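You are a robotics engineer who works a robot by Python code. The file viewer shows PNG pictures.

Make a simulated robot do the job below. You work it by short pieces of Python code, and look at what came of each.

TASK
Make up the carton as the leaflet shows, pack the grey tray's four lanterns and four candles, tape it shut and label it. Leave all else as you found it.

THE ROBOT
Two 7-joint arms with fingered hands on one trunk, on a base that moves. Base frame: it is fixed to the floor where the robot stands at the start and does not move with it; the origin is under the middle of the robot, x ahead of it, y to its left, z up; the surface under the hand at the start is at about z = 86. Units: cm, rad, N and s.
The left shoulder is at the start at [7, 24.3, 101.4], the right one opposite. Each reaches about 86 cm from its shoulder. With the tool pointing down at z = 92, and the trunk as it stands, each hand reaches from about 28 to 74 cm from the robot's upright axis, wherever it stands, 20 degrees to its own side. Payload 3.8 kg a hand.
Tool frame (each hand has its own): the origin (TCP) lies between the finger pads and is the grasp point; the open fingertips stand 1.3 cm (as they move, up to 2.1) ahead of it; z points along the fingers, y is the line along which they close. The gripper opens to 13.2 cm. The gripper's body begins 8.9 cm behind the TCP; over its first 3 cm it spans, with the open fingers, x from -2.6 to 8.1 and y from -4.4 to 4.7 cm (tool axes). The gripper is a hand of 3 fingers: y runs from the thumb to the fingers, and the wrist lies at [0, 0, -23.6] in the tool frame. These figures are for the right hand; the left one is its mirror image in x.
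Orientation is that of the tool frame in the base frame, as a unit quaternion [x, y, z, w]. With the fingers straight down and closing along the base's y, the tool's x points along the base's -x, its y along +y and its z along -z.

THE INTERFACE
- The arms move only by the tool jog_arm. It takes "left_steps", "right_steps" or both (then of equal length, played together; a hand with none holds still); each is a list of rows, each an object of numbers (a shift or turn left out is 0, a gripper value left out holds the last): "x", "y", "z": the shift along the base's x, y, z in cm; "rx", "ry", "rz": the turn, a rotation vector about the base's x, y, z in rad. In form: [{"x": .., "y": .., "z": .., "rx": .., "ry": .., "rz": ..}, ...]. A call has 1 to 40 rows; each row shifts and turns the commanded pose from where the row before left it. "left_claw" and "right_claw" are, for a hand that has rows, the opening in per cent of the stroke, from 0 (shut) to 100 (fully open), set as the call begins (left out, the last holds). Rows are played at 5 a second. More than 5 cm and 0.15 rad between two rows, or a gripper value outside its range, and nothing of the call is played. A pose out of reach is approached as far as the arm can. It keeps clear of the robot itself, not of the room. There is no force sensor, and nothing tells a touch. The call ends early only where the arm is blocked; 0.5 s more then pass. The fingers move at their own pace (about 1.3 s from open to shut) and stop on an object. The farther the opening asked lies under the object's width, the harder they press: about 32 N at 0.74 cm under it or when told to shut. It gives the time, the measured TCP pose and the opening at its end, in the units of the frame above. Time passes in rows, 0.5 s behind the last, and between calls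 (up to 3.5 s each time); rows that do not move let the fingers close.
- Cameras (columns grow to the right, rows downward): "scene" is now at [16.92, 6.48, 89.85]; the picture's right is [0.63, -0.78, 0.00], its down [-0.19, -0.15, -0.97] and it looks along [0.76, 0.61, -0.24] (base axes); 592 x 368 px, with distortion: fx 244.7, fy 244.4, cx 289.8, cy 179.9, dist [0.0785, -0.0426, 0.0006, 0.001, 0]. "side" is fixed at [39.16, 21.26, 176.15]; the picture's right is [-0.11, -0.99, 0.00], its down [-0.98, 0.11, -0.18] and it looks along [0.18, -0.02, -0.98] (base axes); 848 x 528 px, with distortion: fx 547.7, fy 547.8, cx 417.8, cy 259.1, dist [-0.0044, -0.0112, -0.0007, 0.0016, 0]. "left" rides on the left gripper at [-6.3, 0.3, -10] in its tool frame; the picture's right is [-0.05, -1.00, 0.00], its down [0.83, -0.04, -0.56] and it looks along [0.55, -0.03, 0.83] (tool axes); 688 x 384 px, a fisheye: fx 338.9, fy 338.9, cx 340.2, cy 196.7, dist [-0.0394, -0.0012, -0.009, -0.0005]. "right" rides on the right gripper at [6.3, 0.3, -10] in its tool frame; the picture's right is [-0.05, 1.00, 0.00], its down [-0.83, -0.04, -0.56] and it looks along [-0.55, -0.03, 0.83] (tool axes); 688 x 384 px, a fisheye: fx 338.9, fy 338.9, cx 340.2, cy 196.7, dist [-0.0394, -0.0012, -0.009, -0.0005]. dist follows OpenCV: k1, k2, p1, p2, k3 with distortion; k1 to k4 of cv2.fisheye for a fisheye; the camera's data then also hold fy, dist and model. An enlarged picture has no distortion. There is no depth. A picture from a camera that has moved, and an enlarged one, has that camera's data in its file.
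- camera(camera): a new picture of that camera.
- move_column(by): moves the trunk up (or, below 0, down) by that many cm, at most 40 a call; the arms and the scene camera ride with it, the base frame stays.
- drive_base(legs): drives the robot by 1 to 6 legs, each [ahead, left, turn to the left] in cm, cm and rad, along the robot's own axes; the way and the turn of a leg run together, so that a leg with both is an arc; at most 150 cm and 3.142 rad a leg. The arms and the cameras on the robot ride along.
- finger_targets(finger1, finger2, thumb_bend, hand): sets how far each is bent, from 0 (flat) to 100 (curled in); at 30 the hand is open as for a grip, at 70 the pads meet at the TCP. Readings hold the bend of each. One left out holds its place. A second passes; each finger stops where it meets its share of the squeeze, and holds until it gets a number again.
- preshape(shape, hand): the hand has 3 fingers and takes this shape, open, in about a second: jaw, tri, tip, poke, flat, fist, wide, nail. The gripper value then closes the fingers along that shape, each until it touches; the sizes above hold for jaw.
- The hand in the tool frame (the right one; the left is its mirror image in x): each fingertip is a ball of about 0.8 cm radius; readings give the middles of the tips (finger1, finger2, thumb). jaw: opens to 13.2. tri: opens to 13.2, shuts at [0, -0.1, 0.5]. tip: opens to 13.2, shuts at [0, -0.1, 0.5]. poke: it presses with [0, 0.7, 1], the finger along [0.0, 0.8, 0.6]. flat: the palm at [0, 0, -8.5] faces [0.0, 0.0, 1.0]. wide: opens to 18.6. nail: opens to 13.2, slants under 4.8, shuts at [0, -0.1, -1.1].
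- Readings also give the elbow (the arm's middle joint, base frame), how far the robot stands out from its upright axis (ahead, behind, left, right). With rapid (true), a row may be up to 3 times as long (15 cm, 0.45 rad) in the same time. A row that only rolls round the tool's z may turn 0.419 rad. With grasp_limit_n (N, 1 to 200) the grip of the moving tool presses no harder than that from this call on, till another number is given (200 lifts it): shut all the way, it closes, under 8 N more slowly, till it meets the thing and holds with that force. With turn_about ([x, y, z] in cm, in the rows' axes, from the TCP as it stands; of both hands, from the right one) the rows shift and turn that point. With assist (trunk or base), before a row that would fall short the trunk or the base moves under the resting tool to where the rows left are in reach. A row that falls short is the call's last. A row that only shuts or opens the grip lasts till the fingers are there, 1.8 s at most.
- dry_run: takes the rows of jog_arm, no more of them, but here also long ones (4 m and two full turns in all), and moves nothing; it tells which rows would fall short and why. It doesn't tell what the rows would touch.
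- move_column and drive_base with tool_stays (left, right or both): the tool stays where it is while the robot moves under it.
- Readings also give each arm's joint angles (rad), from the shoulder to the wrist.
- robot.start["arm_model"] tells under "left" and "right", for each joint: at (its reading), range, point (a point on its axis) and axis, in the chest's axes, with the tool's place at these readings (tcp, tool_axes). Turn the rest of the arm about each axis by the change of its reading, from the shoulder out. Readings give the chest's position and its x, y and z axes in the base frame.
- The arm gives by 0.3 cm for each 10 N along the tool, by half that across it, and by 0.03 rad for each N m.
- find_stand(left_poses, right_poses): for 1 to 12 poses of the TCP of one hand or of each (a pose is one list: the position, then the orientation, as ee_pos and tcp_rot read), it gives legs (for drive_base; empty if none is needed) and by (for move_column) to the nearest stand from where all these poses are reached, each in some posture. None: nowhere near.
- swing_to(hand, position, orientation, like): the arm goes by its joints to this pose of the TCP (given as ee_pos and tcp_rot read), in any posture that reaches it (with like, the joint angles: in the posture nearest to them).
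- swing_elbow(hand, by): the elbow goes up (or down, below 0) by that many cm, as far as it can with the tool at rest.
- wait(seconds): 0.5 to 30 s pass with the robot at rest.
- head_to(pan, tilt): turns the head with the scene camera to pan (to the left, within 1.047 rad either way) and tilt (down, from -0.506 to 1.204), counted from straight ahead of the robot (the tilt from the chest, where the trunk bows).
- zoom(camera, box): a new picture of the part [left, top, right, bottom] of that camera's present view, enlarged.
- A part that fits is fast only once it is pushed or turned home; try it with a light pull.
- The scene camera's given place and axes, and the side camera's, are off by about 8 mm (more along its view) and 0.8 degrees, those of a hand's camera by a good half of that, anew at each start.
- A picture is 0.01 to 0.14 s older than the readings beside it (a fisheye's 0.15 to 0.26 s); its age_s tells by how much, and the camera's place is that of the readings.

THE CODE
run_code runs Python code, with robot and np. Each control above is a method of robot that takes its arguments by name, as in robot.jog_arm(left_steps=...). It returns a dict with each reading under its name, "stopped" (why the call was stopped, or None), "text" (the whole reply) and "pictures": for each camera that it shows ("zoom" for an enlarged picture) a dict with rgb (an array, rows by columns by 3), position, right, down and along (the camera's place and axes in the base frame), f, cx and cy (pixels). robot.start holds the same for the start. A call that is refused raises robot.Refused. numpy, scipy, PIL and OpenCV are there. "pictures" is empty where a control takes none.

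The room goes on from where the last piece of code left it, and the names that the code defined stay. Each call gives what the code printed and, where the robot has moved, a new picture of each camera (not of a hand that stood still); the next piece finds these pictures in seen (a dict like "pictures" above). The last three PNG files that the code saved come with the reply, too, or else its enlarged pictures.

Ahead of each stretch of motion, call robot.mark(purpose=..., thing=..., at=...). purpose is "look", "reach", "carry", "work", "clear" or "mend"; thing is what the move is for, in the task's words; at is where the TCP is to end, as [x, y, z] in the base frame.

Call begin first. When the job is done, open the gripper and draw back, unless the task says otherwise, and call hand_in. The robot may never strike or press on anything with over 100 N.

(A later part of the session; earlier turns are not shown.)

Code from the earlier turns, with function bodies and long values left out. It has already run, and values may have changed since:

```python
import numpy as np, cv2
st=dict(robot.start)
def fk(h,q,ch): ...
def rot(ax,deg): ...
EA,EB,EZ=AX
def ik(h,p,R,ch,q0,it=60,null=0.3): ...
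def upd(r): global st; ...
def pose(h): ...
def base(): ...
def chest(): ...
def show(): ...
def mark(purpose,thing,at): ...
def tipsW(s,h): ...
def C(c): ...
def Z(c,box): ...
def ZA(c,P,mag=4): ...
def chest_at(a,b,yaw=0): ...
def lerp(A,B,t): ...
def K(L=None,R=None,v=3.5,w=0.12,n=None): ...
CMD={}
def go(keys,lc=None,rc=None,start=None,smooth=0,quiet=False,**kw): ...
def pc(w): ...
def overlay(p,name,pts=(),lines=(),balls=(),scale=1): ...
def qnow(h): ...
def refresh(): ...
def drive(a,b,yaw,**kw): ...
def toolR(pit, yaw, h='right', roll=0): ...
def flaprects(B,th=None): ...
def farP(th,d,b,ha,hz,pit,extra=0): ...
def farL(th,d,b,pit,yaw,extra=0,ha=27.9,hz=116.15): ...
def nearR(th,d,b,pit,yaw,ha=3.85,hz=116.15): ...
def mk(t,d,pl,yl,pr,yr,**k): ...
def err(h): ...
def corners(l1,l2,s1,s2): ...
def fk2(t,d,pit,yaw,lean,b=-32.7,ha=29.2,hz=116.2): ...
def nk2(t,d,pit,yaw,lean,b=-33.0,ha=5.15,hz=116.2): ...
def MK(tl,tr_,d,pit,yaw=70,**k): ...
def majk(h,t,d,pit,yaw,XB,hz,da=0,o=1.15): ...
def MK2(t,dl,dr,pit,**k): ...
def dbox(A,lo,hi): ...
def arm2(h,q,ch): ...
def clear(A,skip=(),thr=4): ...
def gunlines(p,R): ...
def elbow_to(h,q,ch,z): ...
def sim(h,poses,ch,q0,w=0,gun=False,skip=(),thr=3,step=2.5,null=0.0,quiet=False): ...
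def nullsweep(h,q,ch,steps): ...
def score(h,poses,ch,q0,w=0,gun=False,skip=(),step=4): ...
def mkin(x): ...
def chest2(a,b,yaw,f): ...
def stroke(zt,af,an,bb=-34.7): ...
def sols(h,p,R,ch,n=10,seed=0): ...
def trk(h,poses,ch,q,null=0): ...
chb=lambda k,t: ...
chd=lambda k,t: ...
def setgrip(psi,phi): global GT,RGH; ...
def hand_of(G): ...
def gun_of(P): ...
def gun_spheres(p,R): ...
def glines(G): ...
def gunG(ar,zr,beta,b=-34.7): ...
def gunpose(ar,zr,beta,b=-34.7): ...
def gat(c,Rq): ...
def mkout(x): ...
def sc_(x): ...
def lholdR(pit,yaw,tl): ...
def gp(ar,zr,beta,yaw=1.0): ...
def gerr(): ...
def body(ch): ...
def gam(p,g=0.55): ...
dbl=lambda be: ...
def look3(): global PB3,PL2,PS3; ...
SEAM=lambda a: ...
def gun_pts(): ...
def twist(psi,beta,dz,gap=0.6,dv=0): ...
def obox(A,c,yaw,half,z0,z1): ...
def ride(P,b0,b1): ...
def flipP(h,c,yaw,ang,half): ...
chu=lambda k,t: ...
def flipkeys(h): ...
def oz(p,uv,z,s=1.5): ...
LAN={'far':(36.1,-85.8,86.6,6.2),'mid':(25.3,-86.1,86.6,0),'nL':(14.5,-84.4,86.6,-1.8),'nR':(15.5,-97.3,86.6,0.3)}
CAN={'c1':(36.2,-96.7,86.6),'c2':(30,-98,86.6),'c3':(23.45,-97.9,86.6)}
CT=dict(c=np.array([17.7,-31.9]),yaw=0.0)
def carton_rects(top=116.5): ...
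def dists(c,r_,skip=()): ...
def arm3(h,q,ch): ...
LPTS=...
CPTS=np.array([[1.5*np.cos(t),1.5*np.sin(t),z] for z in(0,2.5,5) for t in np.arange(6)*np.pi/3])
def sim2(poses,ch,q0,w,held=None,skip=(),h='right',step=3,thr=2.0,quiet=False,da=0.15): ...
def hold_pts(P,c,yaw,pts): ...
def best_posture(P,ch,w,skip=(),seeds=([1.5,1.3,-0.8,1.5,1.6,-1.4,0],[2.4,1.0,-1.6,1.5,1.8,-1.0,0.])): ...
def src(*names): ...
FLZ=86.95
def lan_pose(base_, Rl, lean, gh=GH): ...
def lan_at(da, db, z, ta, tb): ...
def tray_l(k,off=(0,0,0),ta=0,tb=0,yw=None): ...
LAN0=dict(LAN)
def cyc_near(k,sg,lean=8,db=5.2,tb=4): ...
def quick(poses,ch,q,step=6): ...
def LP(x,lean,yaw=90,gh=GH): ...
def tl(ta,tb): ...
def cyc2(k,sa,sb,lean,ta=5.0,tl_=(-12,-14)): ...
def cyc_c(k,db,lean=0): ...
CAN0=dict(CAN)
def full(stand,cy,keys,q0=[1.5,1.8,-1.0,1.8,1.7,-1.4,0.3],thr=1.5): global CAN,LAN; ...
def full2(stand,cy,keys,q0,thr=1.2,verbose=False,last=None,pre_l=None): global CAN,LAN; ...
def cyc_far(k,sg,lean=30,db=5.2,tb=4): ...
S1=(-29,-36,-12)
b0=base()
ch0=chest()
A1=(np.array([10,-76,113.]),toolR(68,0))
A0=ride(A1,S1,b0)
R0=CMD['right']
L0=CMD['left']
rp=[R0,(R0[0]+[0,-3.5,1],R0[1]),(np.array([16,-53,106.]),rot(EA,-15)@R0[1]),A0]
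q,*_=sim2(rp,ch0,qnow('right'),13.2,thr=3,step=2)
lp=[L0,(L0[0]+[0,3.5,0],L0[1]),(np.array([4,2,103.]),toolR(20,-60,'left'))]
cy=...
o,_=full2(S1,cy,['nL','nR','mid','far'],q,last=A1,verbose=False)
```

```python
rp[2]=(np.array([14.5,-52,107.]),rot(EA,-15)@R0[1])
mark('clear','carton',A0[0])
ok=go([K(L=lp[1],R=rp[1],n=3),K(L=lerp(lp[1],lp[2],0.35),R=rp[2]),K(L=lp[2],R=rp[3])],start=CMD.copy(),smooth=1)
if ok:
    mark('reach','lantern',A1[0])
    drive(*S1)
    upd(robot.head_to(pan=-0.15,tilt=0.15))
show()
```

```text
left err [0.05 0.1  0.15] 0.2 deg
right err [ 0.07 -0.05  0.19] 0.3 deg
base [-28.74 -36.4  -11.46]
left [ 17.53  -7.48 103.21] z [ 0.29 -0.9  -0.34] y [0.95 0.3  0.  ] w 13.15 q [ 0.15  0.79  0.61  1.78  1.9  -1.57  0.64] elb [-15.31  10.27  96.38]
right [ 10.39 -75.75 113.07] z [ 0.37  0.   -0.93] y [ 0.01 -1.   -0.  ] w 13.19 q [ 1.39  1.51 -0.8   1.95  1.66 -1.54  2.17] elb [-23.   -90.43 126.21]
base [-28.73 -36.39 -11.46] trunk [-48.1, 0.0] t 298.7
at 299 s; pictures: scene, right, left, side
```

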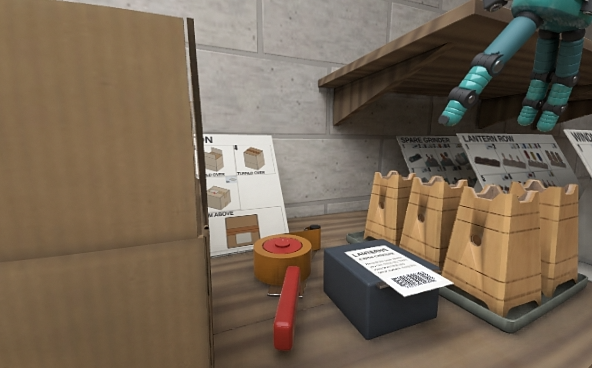

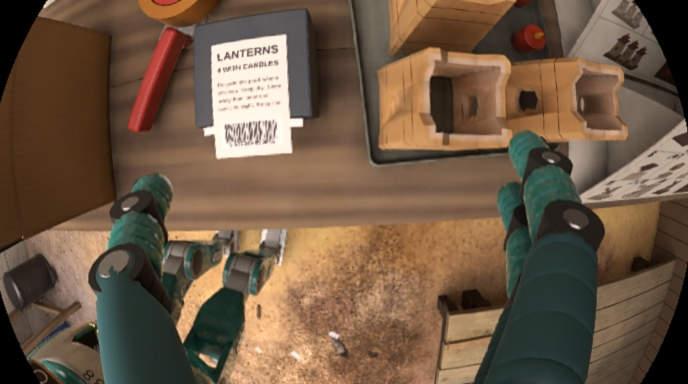

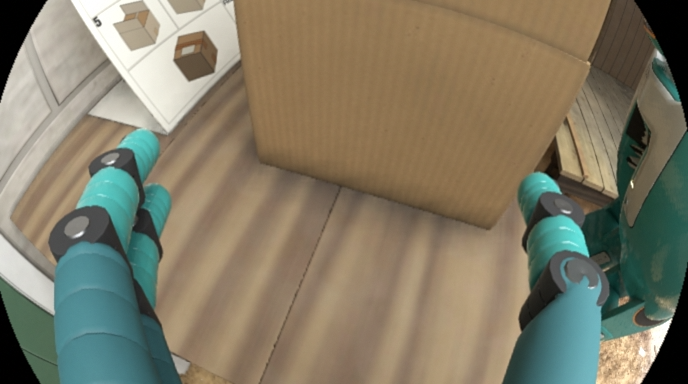

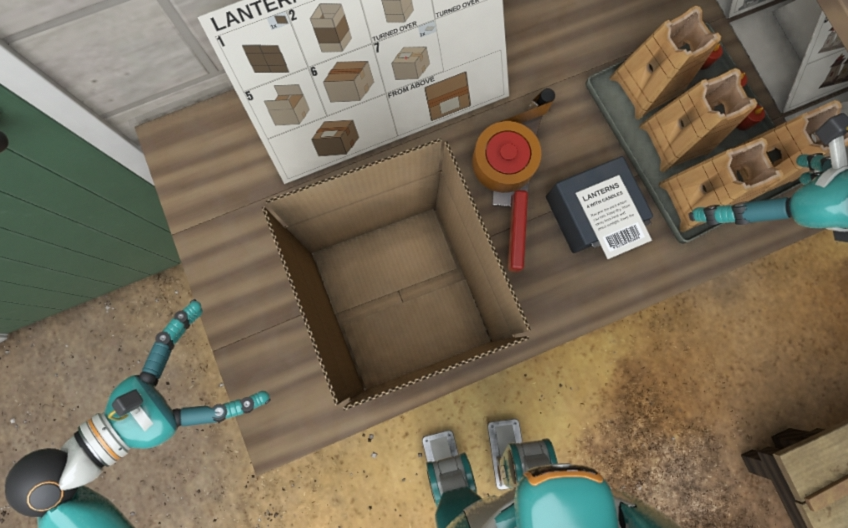

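```python
refresh()
z2=ZA('side',(17.7,-32,92),3); gam(z2,0.7).save('a.png')
pr=C('right'); z1=Z('right',[350,0,650,190]); 
def lan_lines(a,b,z,yw,Rl=None):
    Rl=rot(EZ,yw) if Rl is None else Rl; o=np.array([a,b,z]); sq=[(1,1),(1,-1),(-1,-1),(-1,1)]
    B=[o+Rl@[4.5*i,4.5*j,0] for i,j in sq]; T=[o+Rl@[3.03*i,3.03*j,17.5] for i,j in sq]
    return list(zip(B,B[1:]+B[:1]))+list(zip(T,T[1:]+T[:1]))+list(zip(B,T))
overlay(z1,'b.png',lines=sum([lan_lines(*LAN0[k]) for k in LAN0],[]),scale=1.5)
z3=Z('scene',[340,150,592,340]); overlay(z3,'c.png',lines=sum([lan_lines(*LAN0[k]) for k in ('nL','nR')],[]),scale=1.5)
```

```text
settled left [-0.27  0.01  0.08]
settled right [ 0.15 -0.18  0.1 ]
at 299 s; pictures: a.png, b.png, c.png
```

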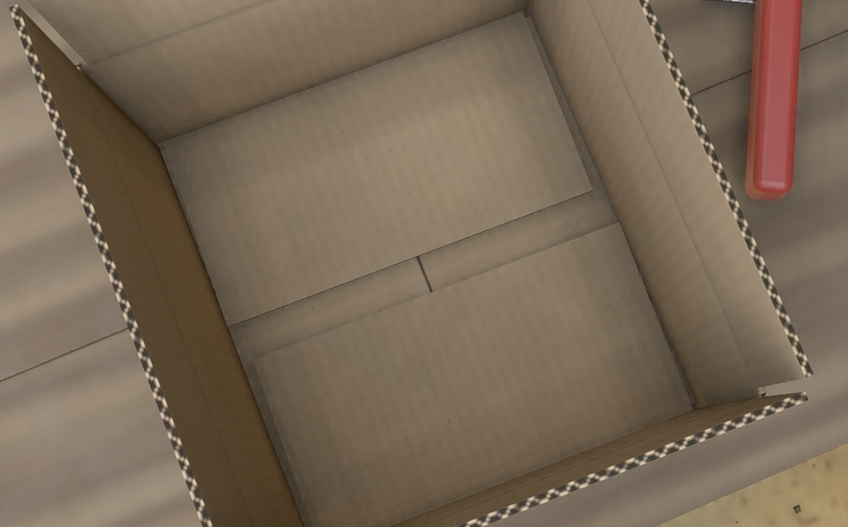

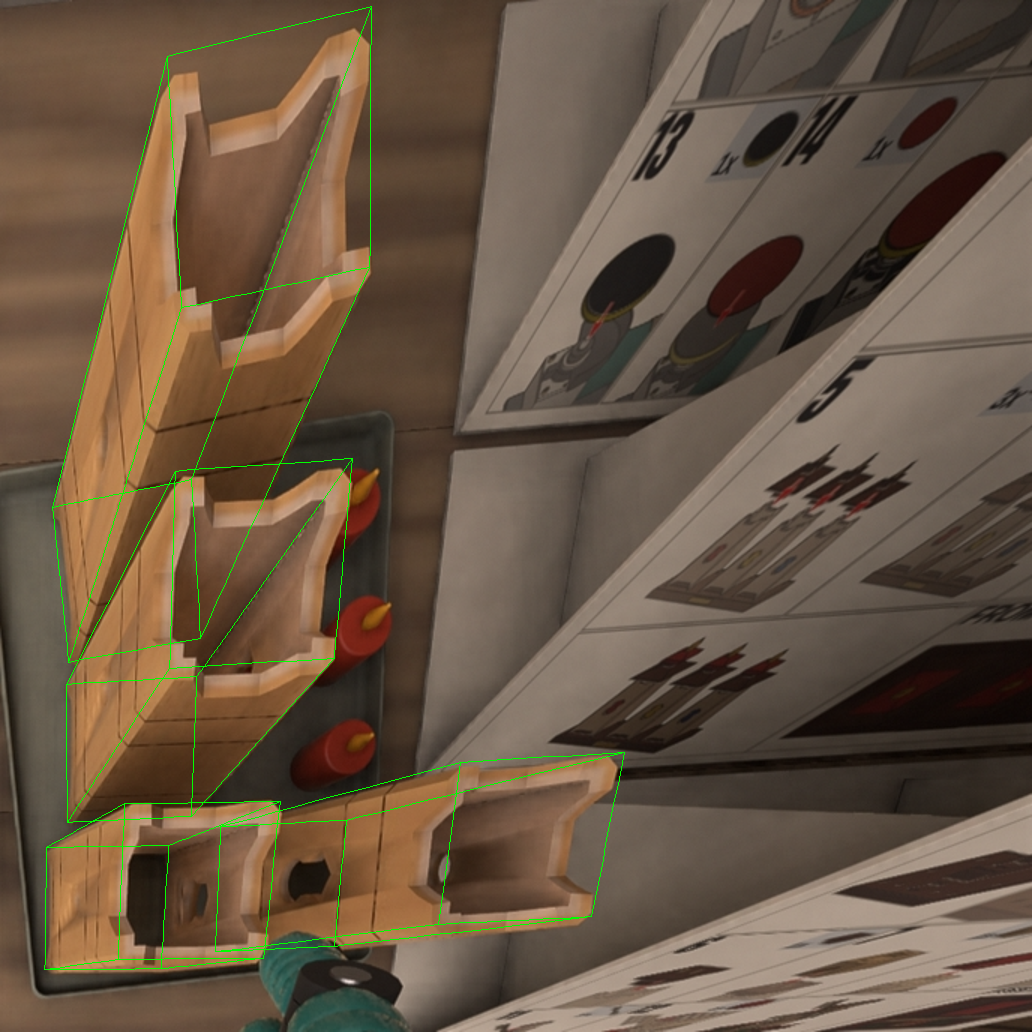

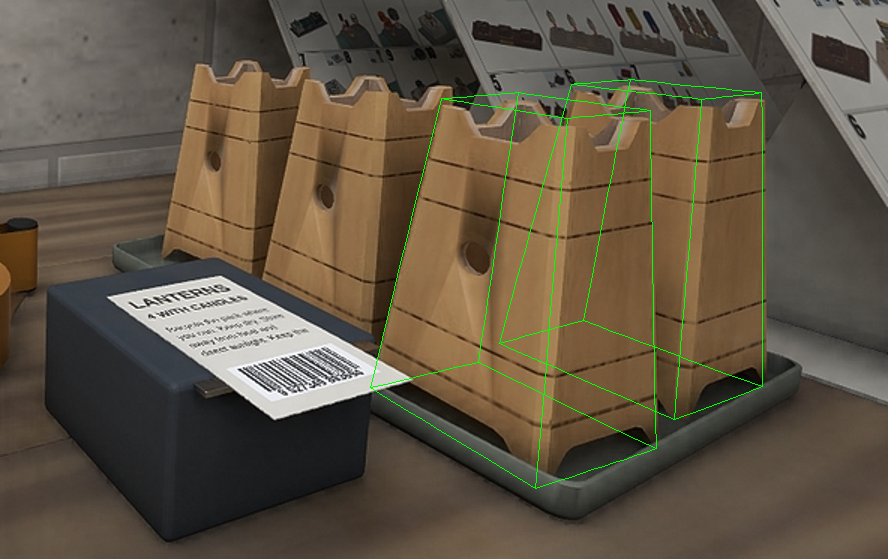

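```python
def cart_lines(c,yaw,sh=0,ha=12.15,hb=11.1,zs=(86.2,105.5)):
    Rz=rot(EZ,yaw); L=[]; sq=[(1,1),(1,-1),(-1,-1),(-1,1)]; Q=[]
    for z in zs:
        B=[np.r_[c[0],c[1],0]+Rz@[ha*i+hb*j*np.tan(np.radians(sh)),hb*j,z] for i,j in sq]; L+=list(zip(B,B[1:]+B[:1])); Q.append(B)
    return L+list(zip(Q[0],Q[-1]))
zs_=ZA('side',(17.7,-32,103),1.9); overlay(zs_,'a.png',lines=cart_lines(CT['c'],0,0,11.75,10.7,(86.95,105.5,116.5)),scale=1.5)
zl=Z('left',[200,0,640,260]); overlay(zl,'b.png',lines=cart_lines(CT['c'],0),scale=1.5)
zr=Z('right',[0,0,250,260]); overlay(zr,'c.png',lines=cart_lines(CT['c'],0),scale=1.3)
```

```text
at 299 s; pictures: a.png, b.png, c.png
```

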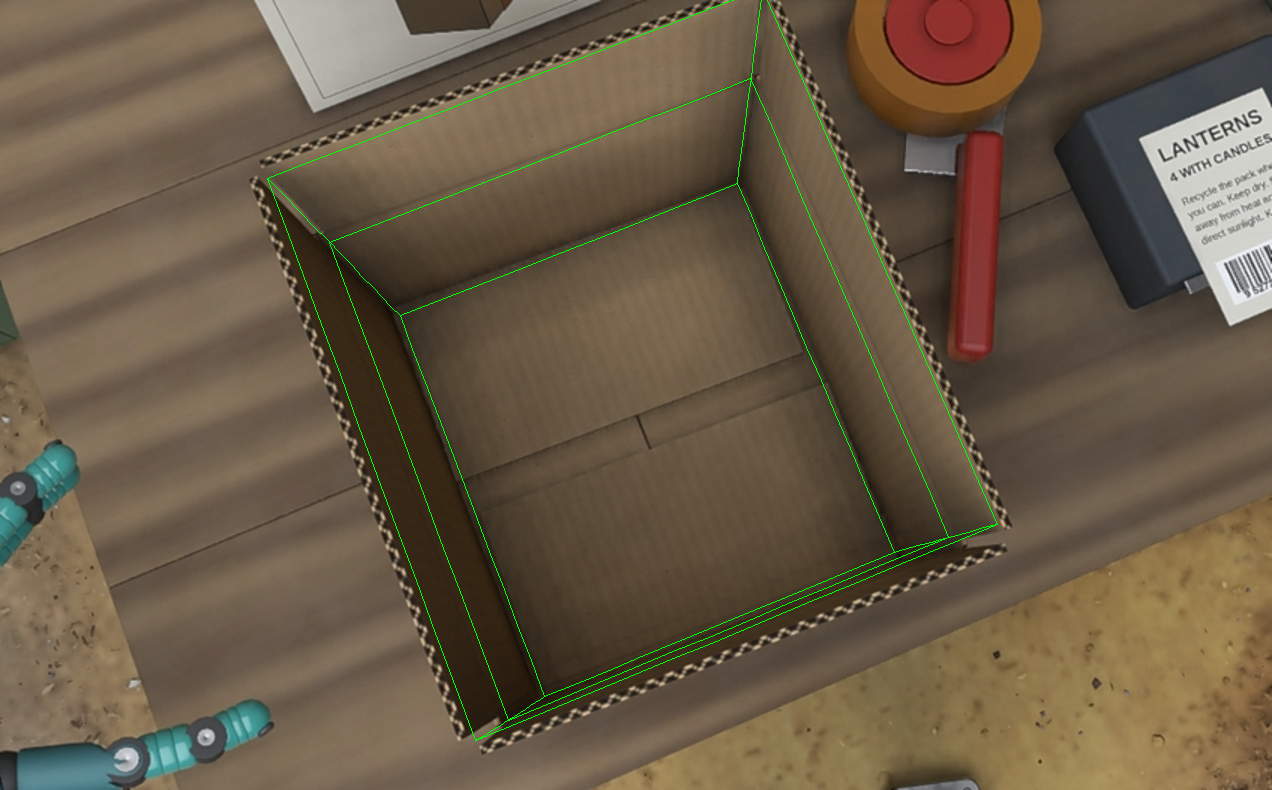

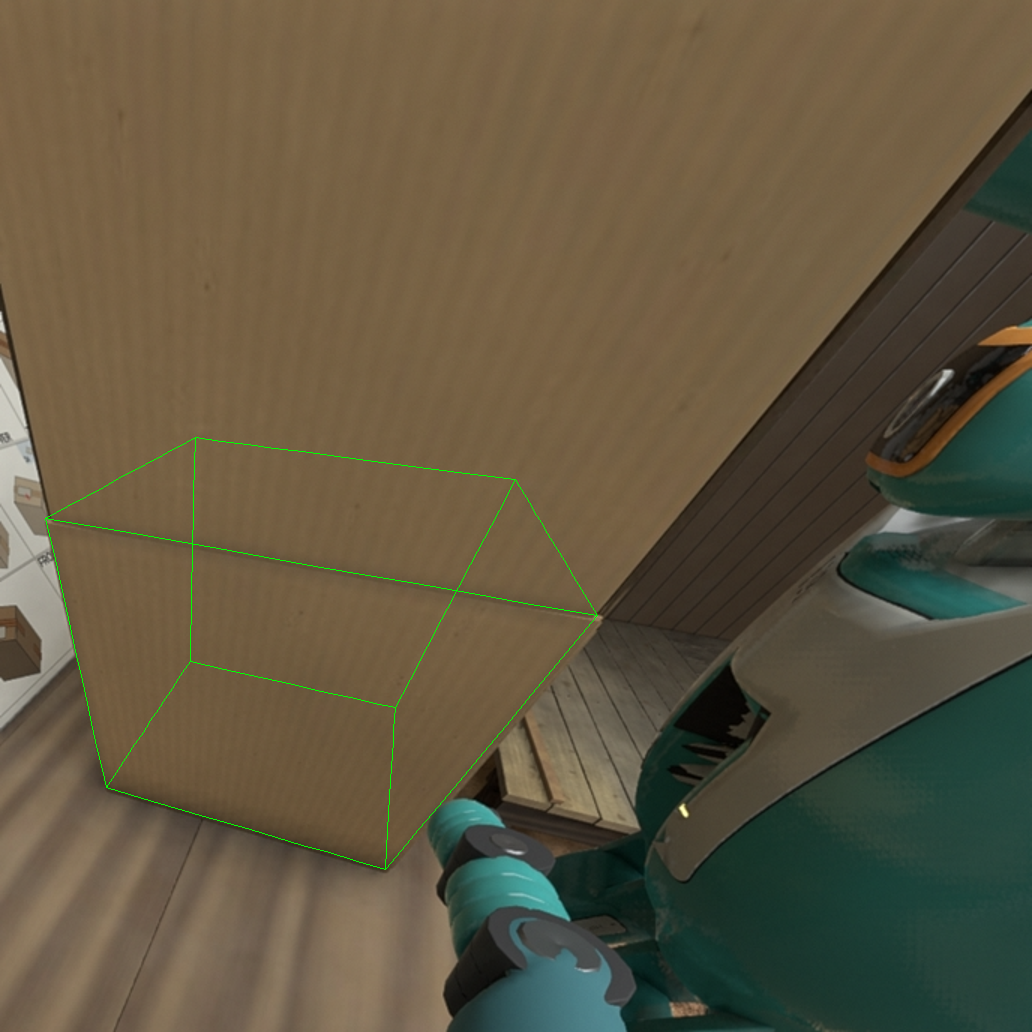

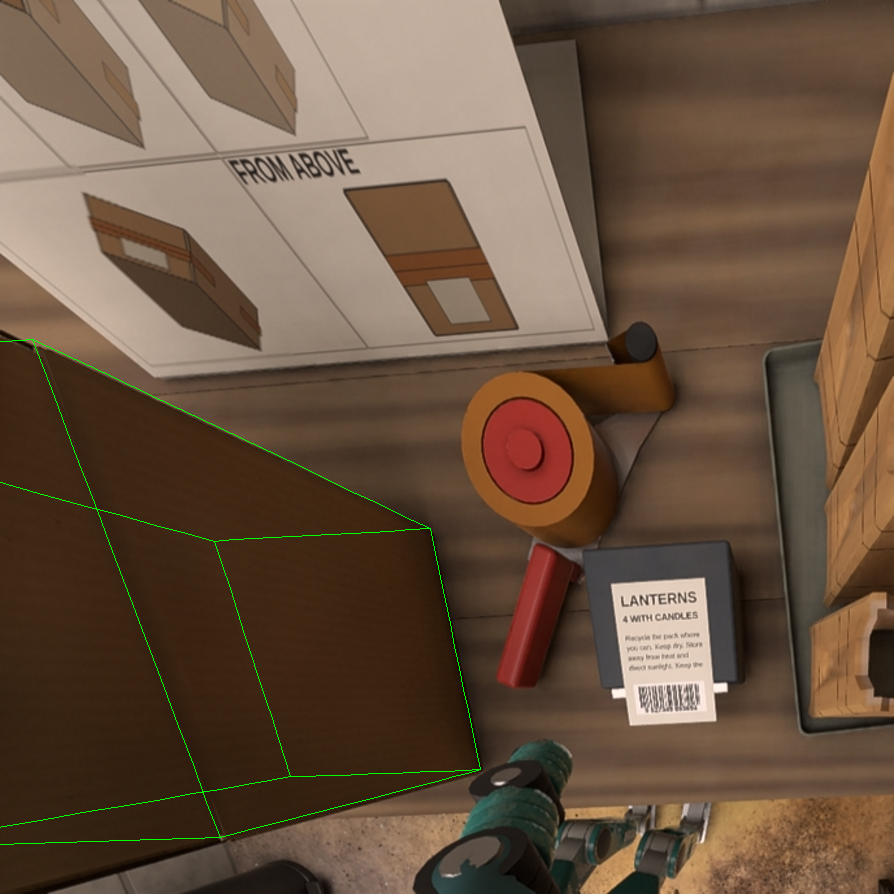

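```python
CT['c']=np.array([17.65,-31.85]); CR_=carton_rects(); GH=14.4
def lan_pose(base_,Rl,lean,gh=None): return np.array(base_,float)+Rl@[0,0,gh or GH], Rl@toolR(90-lean,0)
pre,P,car,back=cyc_near('nL',1,db=5.5,tb=4.8)
pre=(pre[0]+[0,0.3,0.6],pre[1])
mark('reach','lantern',P[0])
ok=go([K(R=pre,v=3),K(R=P,v=2)],rc=pc(9.2),smooth=1)
if ok:
    go([K(R=P,n=1)],rc=0,start=CMD.copy(),grasp_limit_n=20)
show(); print(tipsW(st,'right'))
```

```text
right err [-0.1  0.1  0. ] 0.3 deg
right err [-0.1   0.12  0.03] 0.3 deg
left [ 17.53  -7.48 103.21] z [ 0.29 -0.9  -0.34] y [0.95 0.3  0.  ] w 13.15 q [ 0.15  0.79  0.61  1.78  1.9  -1.57  0.64] elb [-15.31  10.27  96.38]
right [ 14.4  -84.28 101.03] z [ 0.14  0.   -0.99] y [-0.03 -1.   -0.  ] w 6.39 q [ 1.26  1.32 -0.94  1.51  1.56 -1.55  1.87] elb [-18.23 -89.16 120.76]
base [-28.73 -36.39 -11.46] trunk [-48.1, 0.0] t 302.3
[[ 15.61 -88.2  100.65]
 [ 13.23 -88.21 100.35]
 [ 14.57 -80.08 100.59]]
at 302 s; pictures: scene, right, side
```

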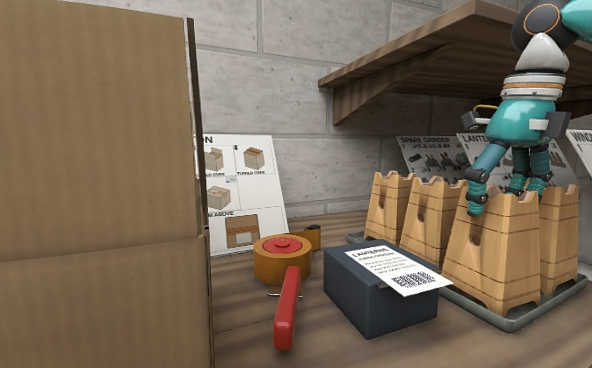

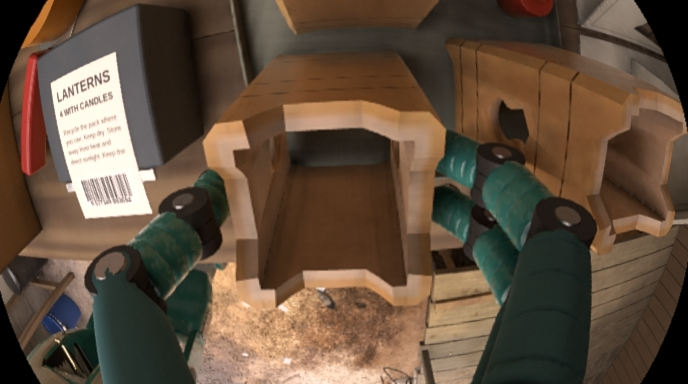

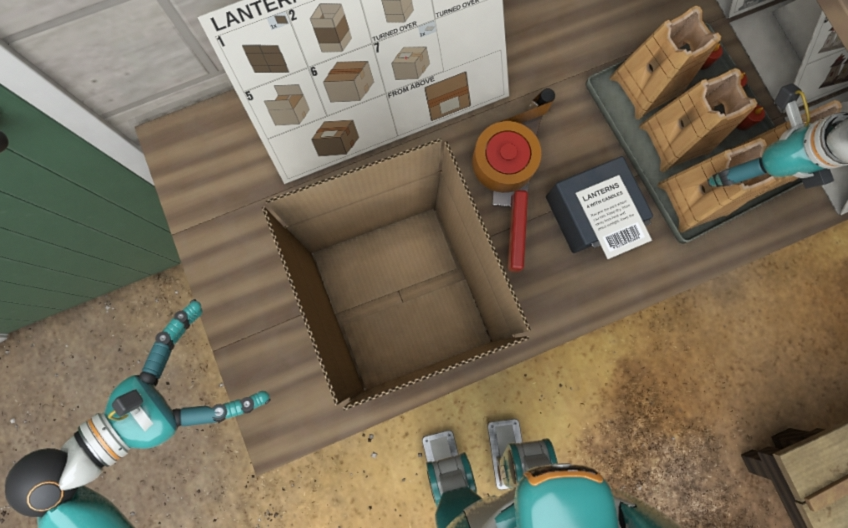

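```python
refresh()
pr=C('right'); overlay(pr,'a.png',lines=lan_lines(*LAN0['nL']),scale=2)
z3=Z('scene',[430,150,592,340]); overlay(z3,'b.png',lines=lan_lines(*LAN0['nL']),scale=1.5)
held=hold_pts(P,LAN0['nL'][:3],LAN0['nL'][3],LPTS)
q,*_=sim2([P]+car,chest(),qnow('right'),6.4,held=held,skip=('nL','bench'),thr=2.5)
q,*_=sim2([car[-1]]+back,chest(),q,8,skip=('nL','bench'),thr=2.5)
```

```text
settled left [-0.27  0.01  0.08]
settled right [ 0.29 -0.25  0.  ]
r [ 14.2 -84.4 104. ] q [ 1.32  1.33 -0.92  1.49  1.58 -1.61  1.86] err 0.0 marg 0.39 elb [-18. -89. 122.] {'mid': (2.1, 'load')}
r [ 11.  -77.  111.7] q [ 1.37  1.47 -0.81  1.86  1.65 -1.59  2.12] err 0.0 marg 0.40 elb [-22. -90. 125.] {'block': (2.3, 'load')}
r [  9.5 -56.  130.8] q [ 1.96  1.07 -0.77  1.92  1.65 -1.86  2.7 ] err 0.0 marg 0.15 elb [-11. -81. 135.] {}
r [ 10.4 -39.8 133.7] q [ 2.21  0.65 -0.9   1.68  1.55 -1.87  2.91] err 0.0 marg 0.09 elb [ -6. -67. 140.] {'wR': (1.0, 'load')}
r [ 11.4 -30.8 132.8] q [ 2.31  0.4  -0.97  1.42  1.51 -1.83  2.92] err 0.0 marg 0.08 elb [ -6. -58. 140.] {'wR': (2.1, 'load')}
r [ 12.4 -29.4 124. ] q [ 2.18  0.31 -1.01  1.36  1.58 -1.8   2.92] err 0.0 marg 0.08 elb [ -3. -57. 136.] {}
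r [ 13.1 -28.2 111.6] q [ 1.96  0.22 -1.09  1.32  1.59 -1.71  2.9 ] err 0.0 marg 0.08 elb [  0. -57. 128.] {'wL': (0.8, 'f')}
r [ 12.  -27.6 102. ] q [ 1.78  0.19 -1.16  1.39  1.54 -1.59  2.93] err 0.0 marg 0.07 elb [  1. -58. 122.] {'wL': (0.4, 'f'), 'wN': (0.6, 'load')}
r [ 12.5 -28.3 110. ] q [ 1.9   0.22 -1.06  1.31  1.64 -1.7   2.88] err 0.0 marg 0.09 elb [  0. -57. 126.] {'wN': (0.9, 'hous'), 'wL': (0.5, 'f')}
r [ 14. -31. 121.] q [ 2.1   0.33 -1.03  1.36  1.57 -1.78  2.88] err 0.0 marg 0.11 elb [ -2. -58. 134.] {'wL': (1.9, 'f')}
r [ 11 -48 121] q [ 1.9   0.83 -0.92  1.91  1.61 -1.8   2.88] err 0.0 marg 0.08 elb [ -5. -75. 132.] {}
at 302 s; pictures: a.png, b.png
```

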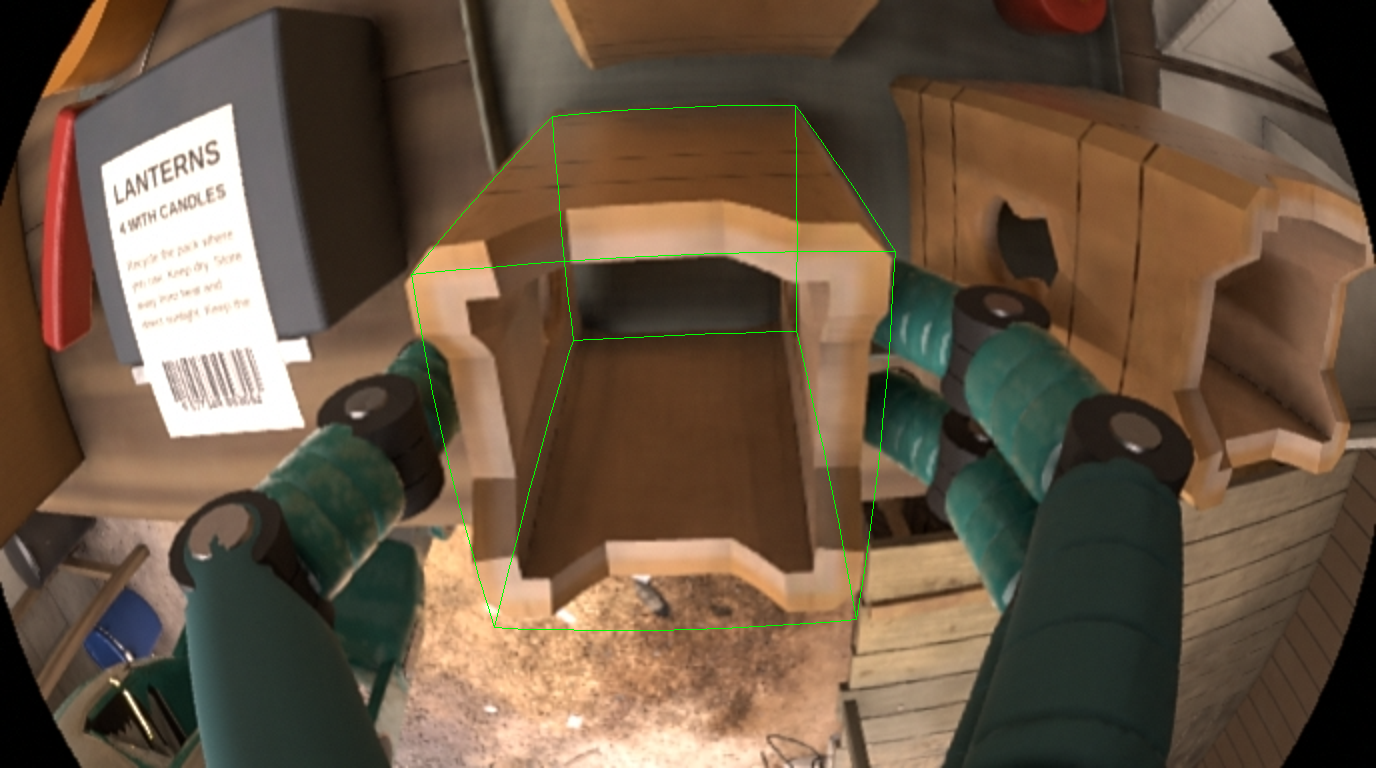

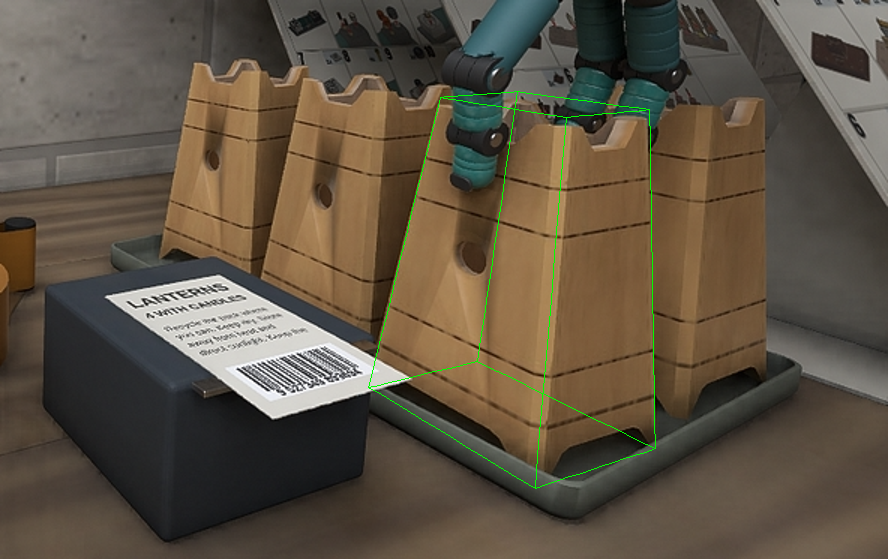

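```python
L=lambda x:lan_pose(*x,8)
def over(lean,sg,ta=-30):
    L=lambda x:lan_pose(*x,lean)
    return [L(((16,-57,120),rot(EB,ta*0.9))),L(lan_at(0,-8,33.2,ta,0)),L(lan_at(0.5,sg*1,32.3,ta*0.93,0))]
car[2:5]=over(8,1)
mark('carry','lantern',car[-1][0])
ok=go([K(R=car[0],v=1.6),K(R=car[1],v=3),K(R=car[2],v=4.5),K(R=car[3],v=4),K(R=car[4],v=3),K(R=car[5],v=3),K(R=car[6],v=2.5)],start=CMD.copy(),smooth=1)
show(); refresh()
Pm=pose('right')
def held_lines(P0,k,Pm):
    a,b,z,y=LAN0[k]; o=Pm[0]+Pm[1]@(P0[1].T@(np.array([a,b,z])-P0[0])); Rl=Pm[1]@P0[1].T@rot(EZ,y); return lan_lines(*o,0,Rl)
pr=C('right'); overlay(pr,'a.png',lines=held_lines(P,'nL',Pm)+cart_lines(CT['c'],0,0,11.85,10.75,(86.95,105.5)),scale=2)
zs_=ZA('side',(17.7,-32,103),1.9); overlay(zs_,'b.png',lines=held_lines(P,'nL',Pm)+cart_lines(CT['c'],0,0,11.85,10.75,(86.95,105.5,116.5)),scale=1.5)
```

```text
right err [-0.22  0.28 -0.03] 0.3 deg
left [ 17.34  -7.48 103.25] z [ 0.29 -0.9  -0.34] y [0.95 0.3  0.  ] w 13.15 q [ 0.15  0.79  0.61  1.78  1.9  -1.57  0.64] elb [-15.31  10.27  96.38]
right [ 12.93 -27.95 111.58] z [ 0.17  0.02 -0.99] y [ 0.   -1.   -0.02] w 6.28 q [ 2.09  0.27 -1.27  1.32  1.77 -1.56  2.89] elb [ -1.15 -56.66 132.25]
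base [-28.73 -36.39 -11.46] trunk [-48.1, 0.0] t 309.1
settled right [ 0.22 -0.28  0.28]
at 309 s; pictures: scene, right, side, a.png, b.png
```

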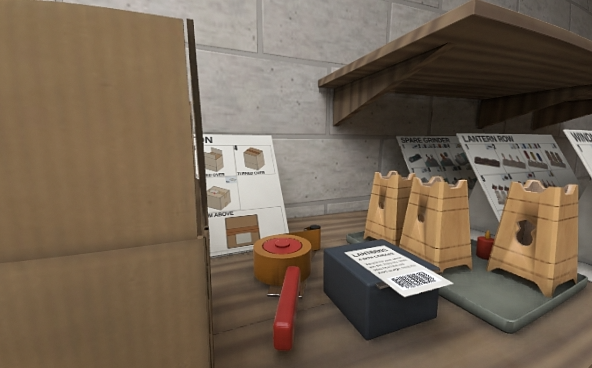

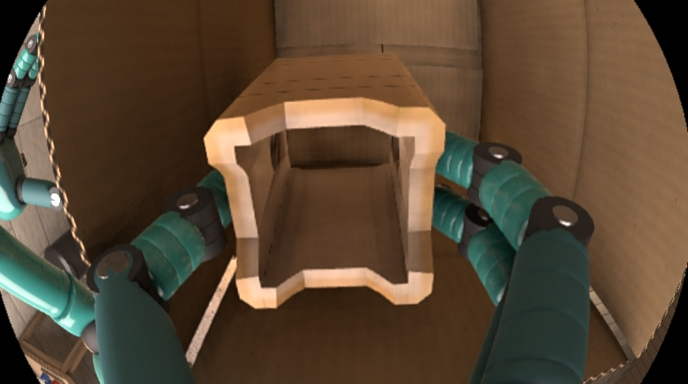

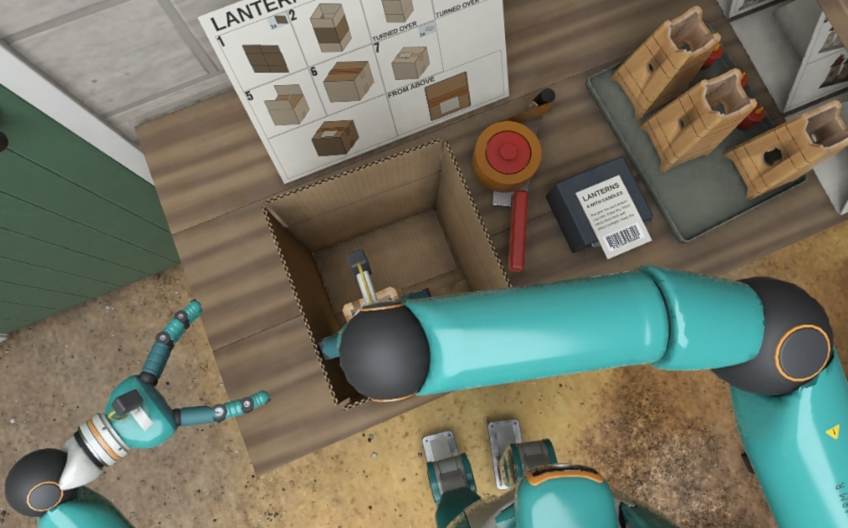

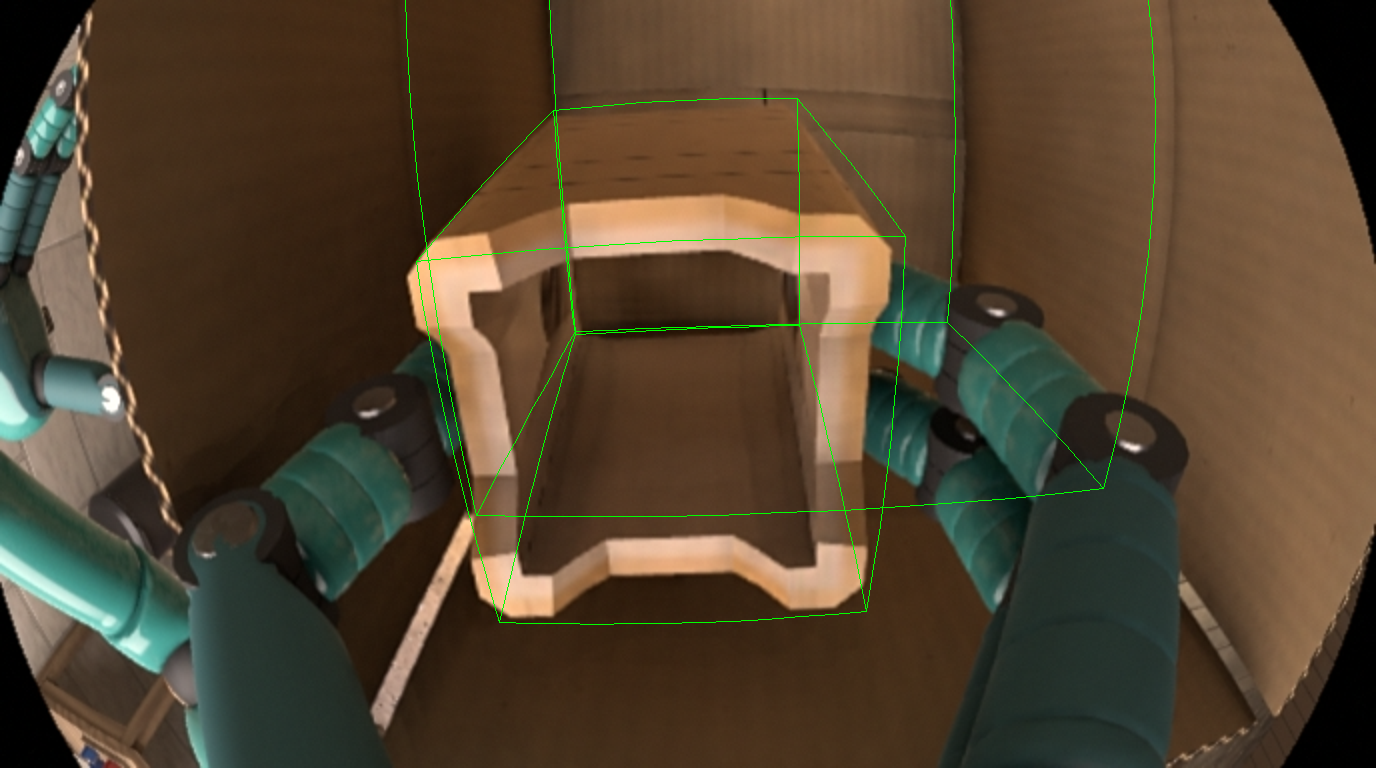

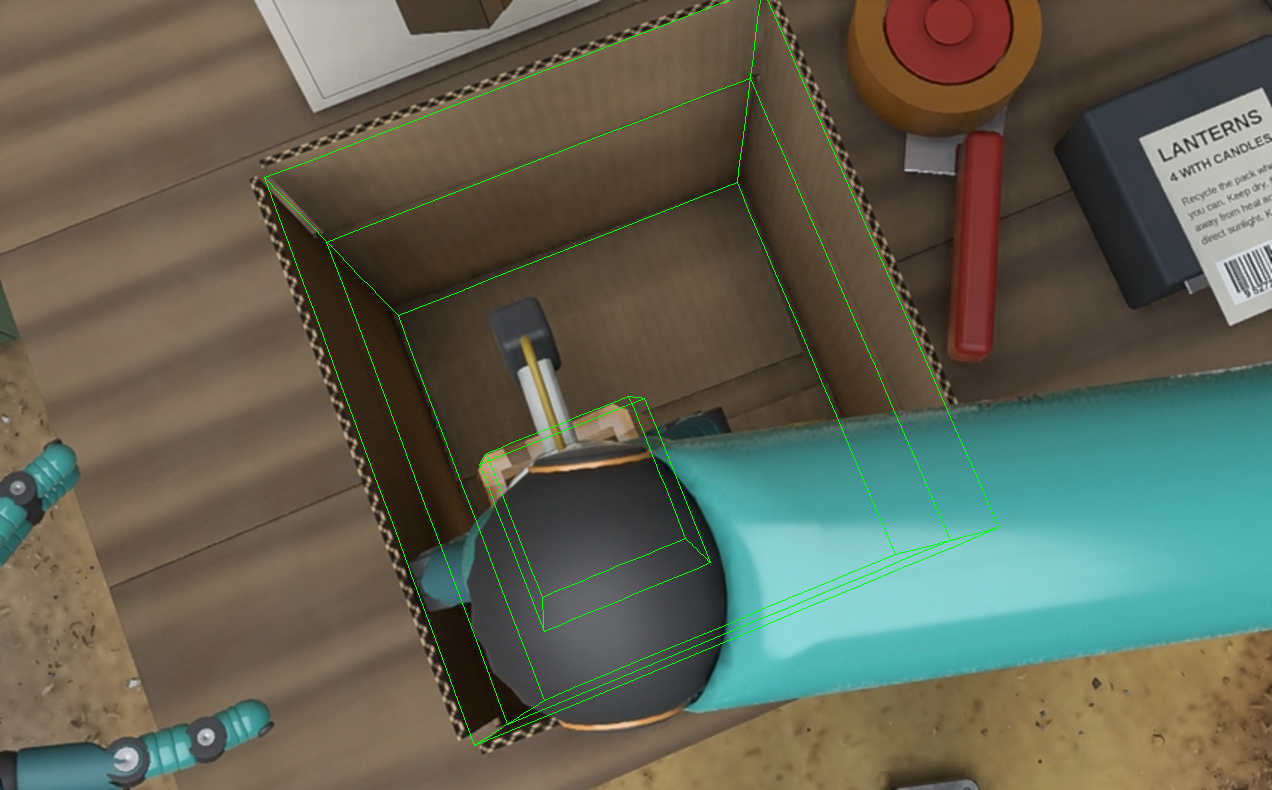

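```python
E=L(lan_at(-6.75,5.5,-0.05,4,-4.8))
ok=go([K(R=L(lan_at(-6.1,5.1,2,2.8,-3.9)),v=2.2),K(R=E,v=0.8)],start=CMD.copy())
if ok:
    mark('clear','lantern',E[0])
    go([K(R=E,n=1)],rc=pc(8.4),start=CMD.copy())
show(); refresh()
pr=C('right'); overlay(pr,'a.png',lines=lan_lines(CT['c'][0]-6.75,CT['c'][1]+5.5,FLZ,0)+cart_lines(CT['c'],0,0,11.85,10.75,(86.95,105.5)),scale=2)
```

```text
right err [-0.22  0.31  0.08] 0.2 deg
right err [-0.18  0.21 -0.09] 0.3 deg
left [ 17.36  -7.49 103.22] z [ 0.29 -0.9  -0.34] y [0.95 0.3  0.  ] w 13.15 q [ 0.15  0.79  0.61  1.79  1.9  -1.57  0.64] elb [-15.04  10.07  96.32]
right [ 11.72 -27.34 101.81] z [ 0.06  0.08 -0.99] y [-0.   -1.   -0.08] w 8.54 q [ 1.92  0.23 -1.34  1.39  1.73 -1.42  2.92] elb [  0.53 -57.5  126.08]
base [-28.73 -36.39 -11.46] trunk [-48.1, 0.0] t 312.5
settled right [ 0.12 -0.18 -0.04]
at 313 s; pictures: scene, right, side, a.png
```

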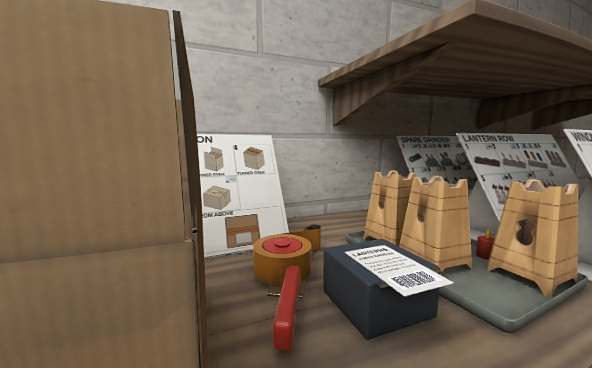

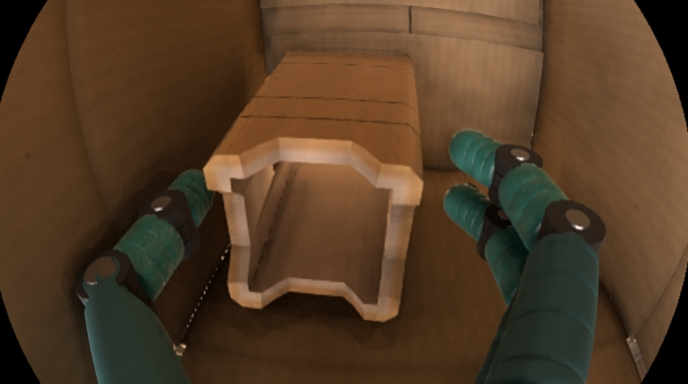

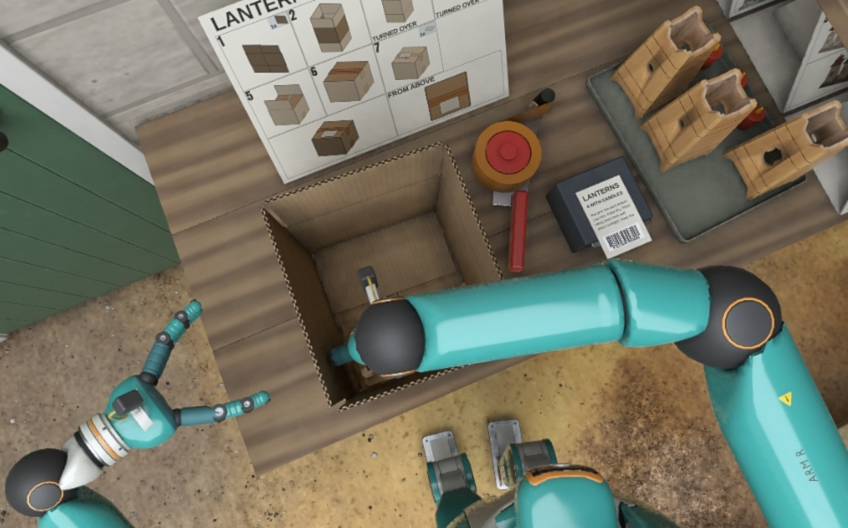

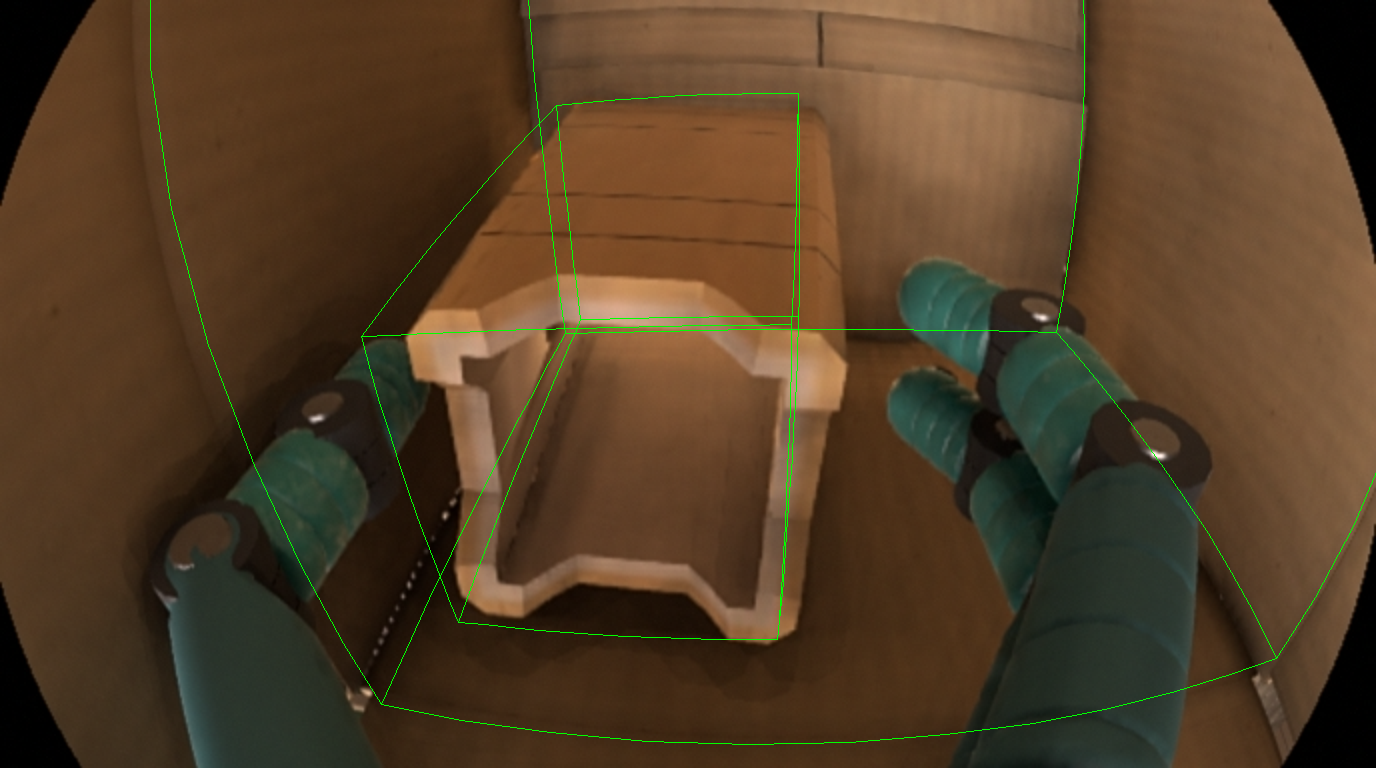

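```python
LAN['nL']=(CT['c'][0]-6.8,CT['c'][1]+5.0,FLZ,-4)
pre2,P2,car2,back2=cyc_near('nR',-1,db=4.8,tb=2.8); pre2=(pre2[0]+[0,0.3,0.6],pre2[1])
path=[E,(E[0]+[0.1,0.0,3.2],E[1]),(E[0]+[0.9,-1.2,9],rot(EA,-2)@E[1]),(np.array([14,-31.5,120.5]),toolR(70,0)),(np.array([11,-48,121]),toolR(65,0)),(np.array([9,-76,112]),toolR(70,0)),pre2,P2]
q,t,m,e=sim2(path,chest(),qnow('right'),9,skip=('nR','bench'),thr=2.5)
if t[0]>-0.8 and e<0.3:
    mark('clear','lantern',path[3][0])
    ok=go([K(R=path[1],v=1.6),K(R=path[2],v=3),K(R=path[3],v=4)],start=CMD.copy(),smooth=0)
    refresh(); pr=C('right')
    if ok:
        mark('reach','lantern',P2[0])
        ok=go([K(R=path[4],v=4.5),K(R=path[5],v=4.5),K(R=pre2,v=3.5)],rc=pc(9.2),start=CMD.copy(),smooth=1)
show(); refresh()
pr2=C('right'); overlay(pr2,'a.png',lines=lan_lines(*LAN0['nR']),scale=2)
overlay(pr,'b.png',lines=lan_lines(*LAN['nL'])+cart_lines(CT['c'],0,0,11.85,10.75,(86.95,105.5)),scale=2)
zs_=ZA('side',(17.7,-32,103),1.9); overlay(zs_,'c.png',lines=lan_lines(*LAN['nL'])+cart_lines(CT['c'],0,0,11.85,10.75,(86.95,105.5,116.5)),scale=1.5)
```

```text
r [ 12.  -27.6 105.1] q [ 1.97  0.25 -1.31  1.36  1.77 -1.47  2.9 ] err 0.0 marg 0.09 elb [  0. -58. 128.] {'wN': (0.7, 'hous'), 'wL': (0.2, 'f'), 'nL': (0.7, 'tip')}
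r [ 12.8 -28.8 110.9] q [ 2.06  0.27 -1.26  1.27  1.84 -1.59  2.83] err 0.0 marg 0.13 elb [ -1. -57. 131.] {'wL': (0.7, 'f')}
r [ 14.  -31.5 120.5] q [ 2.22  0.4  -1.23  1.39  1.75 -1.62  2.88] err 0.0 marg 0.13 elb [ -3. -59. 137.] {'wL': (2.0, 'f')}
r [ 11 -48 121] q [ 2.09  0.92 -1.18  1.92  1.73 -1.6   2.87] err 0.0 marg 0.09 elb [ -8. -76. 137.] {'wR': (2.3, 'tip')}
r [  9 -76 112] q [ 1.67  1.61 -1.19  1.99  1.74 -1.4   2.16] err 0.0 marg 0.18 elb [-25. -90. 130.] {}
r [ 14.3 -97.  107.6] q [ 1.59  1.35 -1.3   0.99  1.76 -1.57  1.36] err 0.0 marg 0.44 elb [-17. -88. 126.] {}
r [ 15.5 -97.3 101. ] q [ 1.48  1.31 -1.32  0.97  1.76 -1.44  1.35] err 0.0 marg 0.48 elb [-16. -88. 124.] {'shelf': (2.3, 'wrist'), 'stands': (2.3, 'f')}
right err [-0.09  0.16 -0.25] 0.4 deg
settled left [-0.19 -0.01  0.13]
settled right [ 0.28 -0.15  0.29]
right err [-0.28  0.51  0.4 ] 0.3 deg
left [ 17.45  -7.45 103.17] z [ 0.29 -0.9  -0.34] y [0.95 0.3  0.  ] w 13.15 q [ 0.15  0.79  0.61  1.78  1.9  -1.57  0.64] elb [-14.96  10.17  96.67]
right [ 14.02 -96.49 108.  ] z [ 0.14  0.   -0.99] y [ 0.01 -1.   -0.  ] w 8.95 q [ 1.59  1.36 -1.29  1.    1.76 -1.58  1.37] elb [-17.34 -88.23 126.88]
base [-28.73 -36.39 -11.46] trunk [-48.1, 0.0] t 319.3
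settled left [-0.2  -0.01  0.12]
settled right [ 0.2  -0.38 -0.13]
at 319 s; pictures: scene, right, side, a.png, b.png, c.png
```

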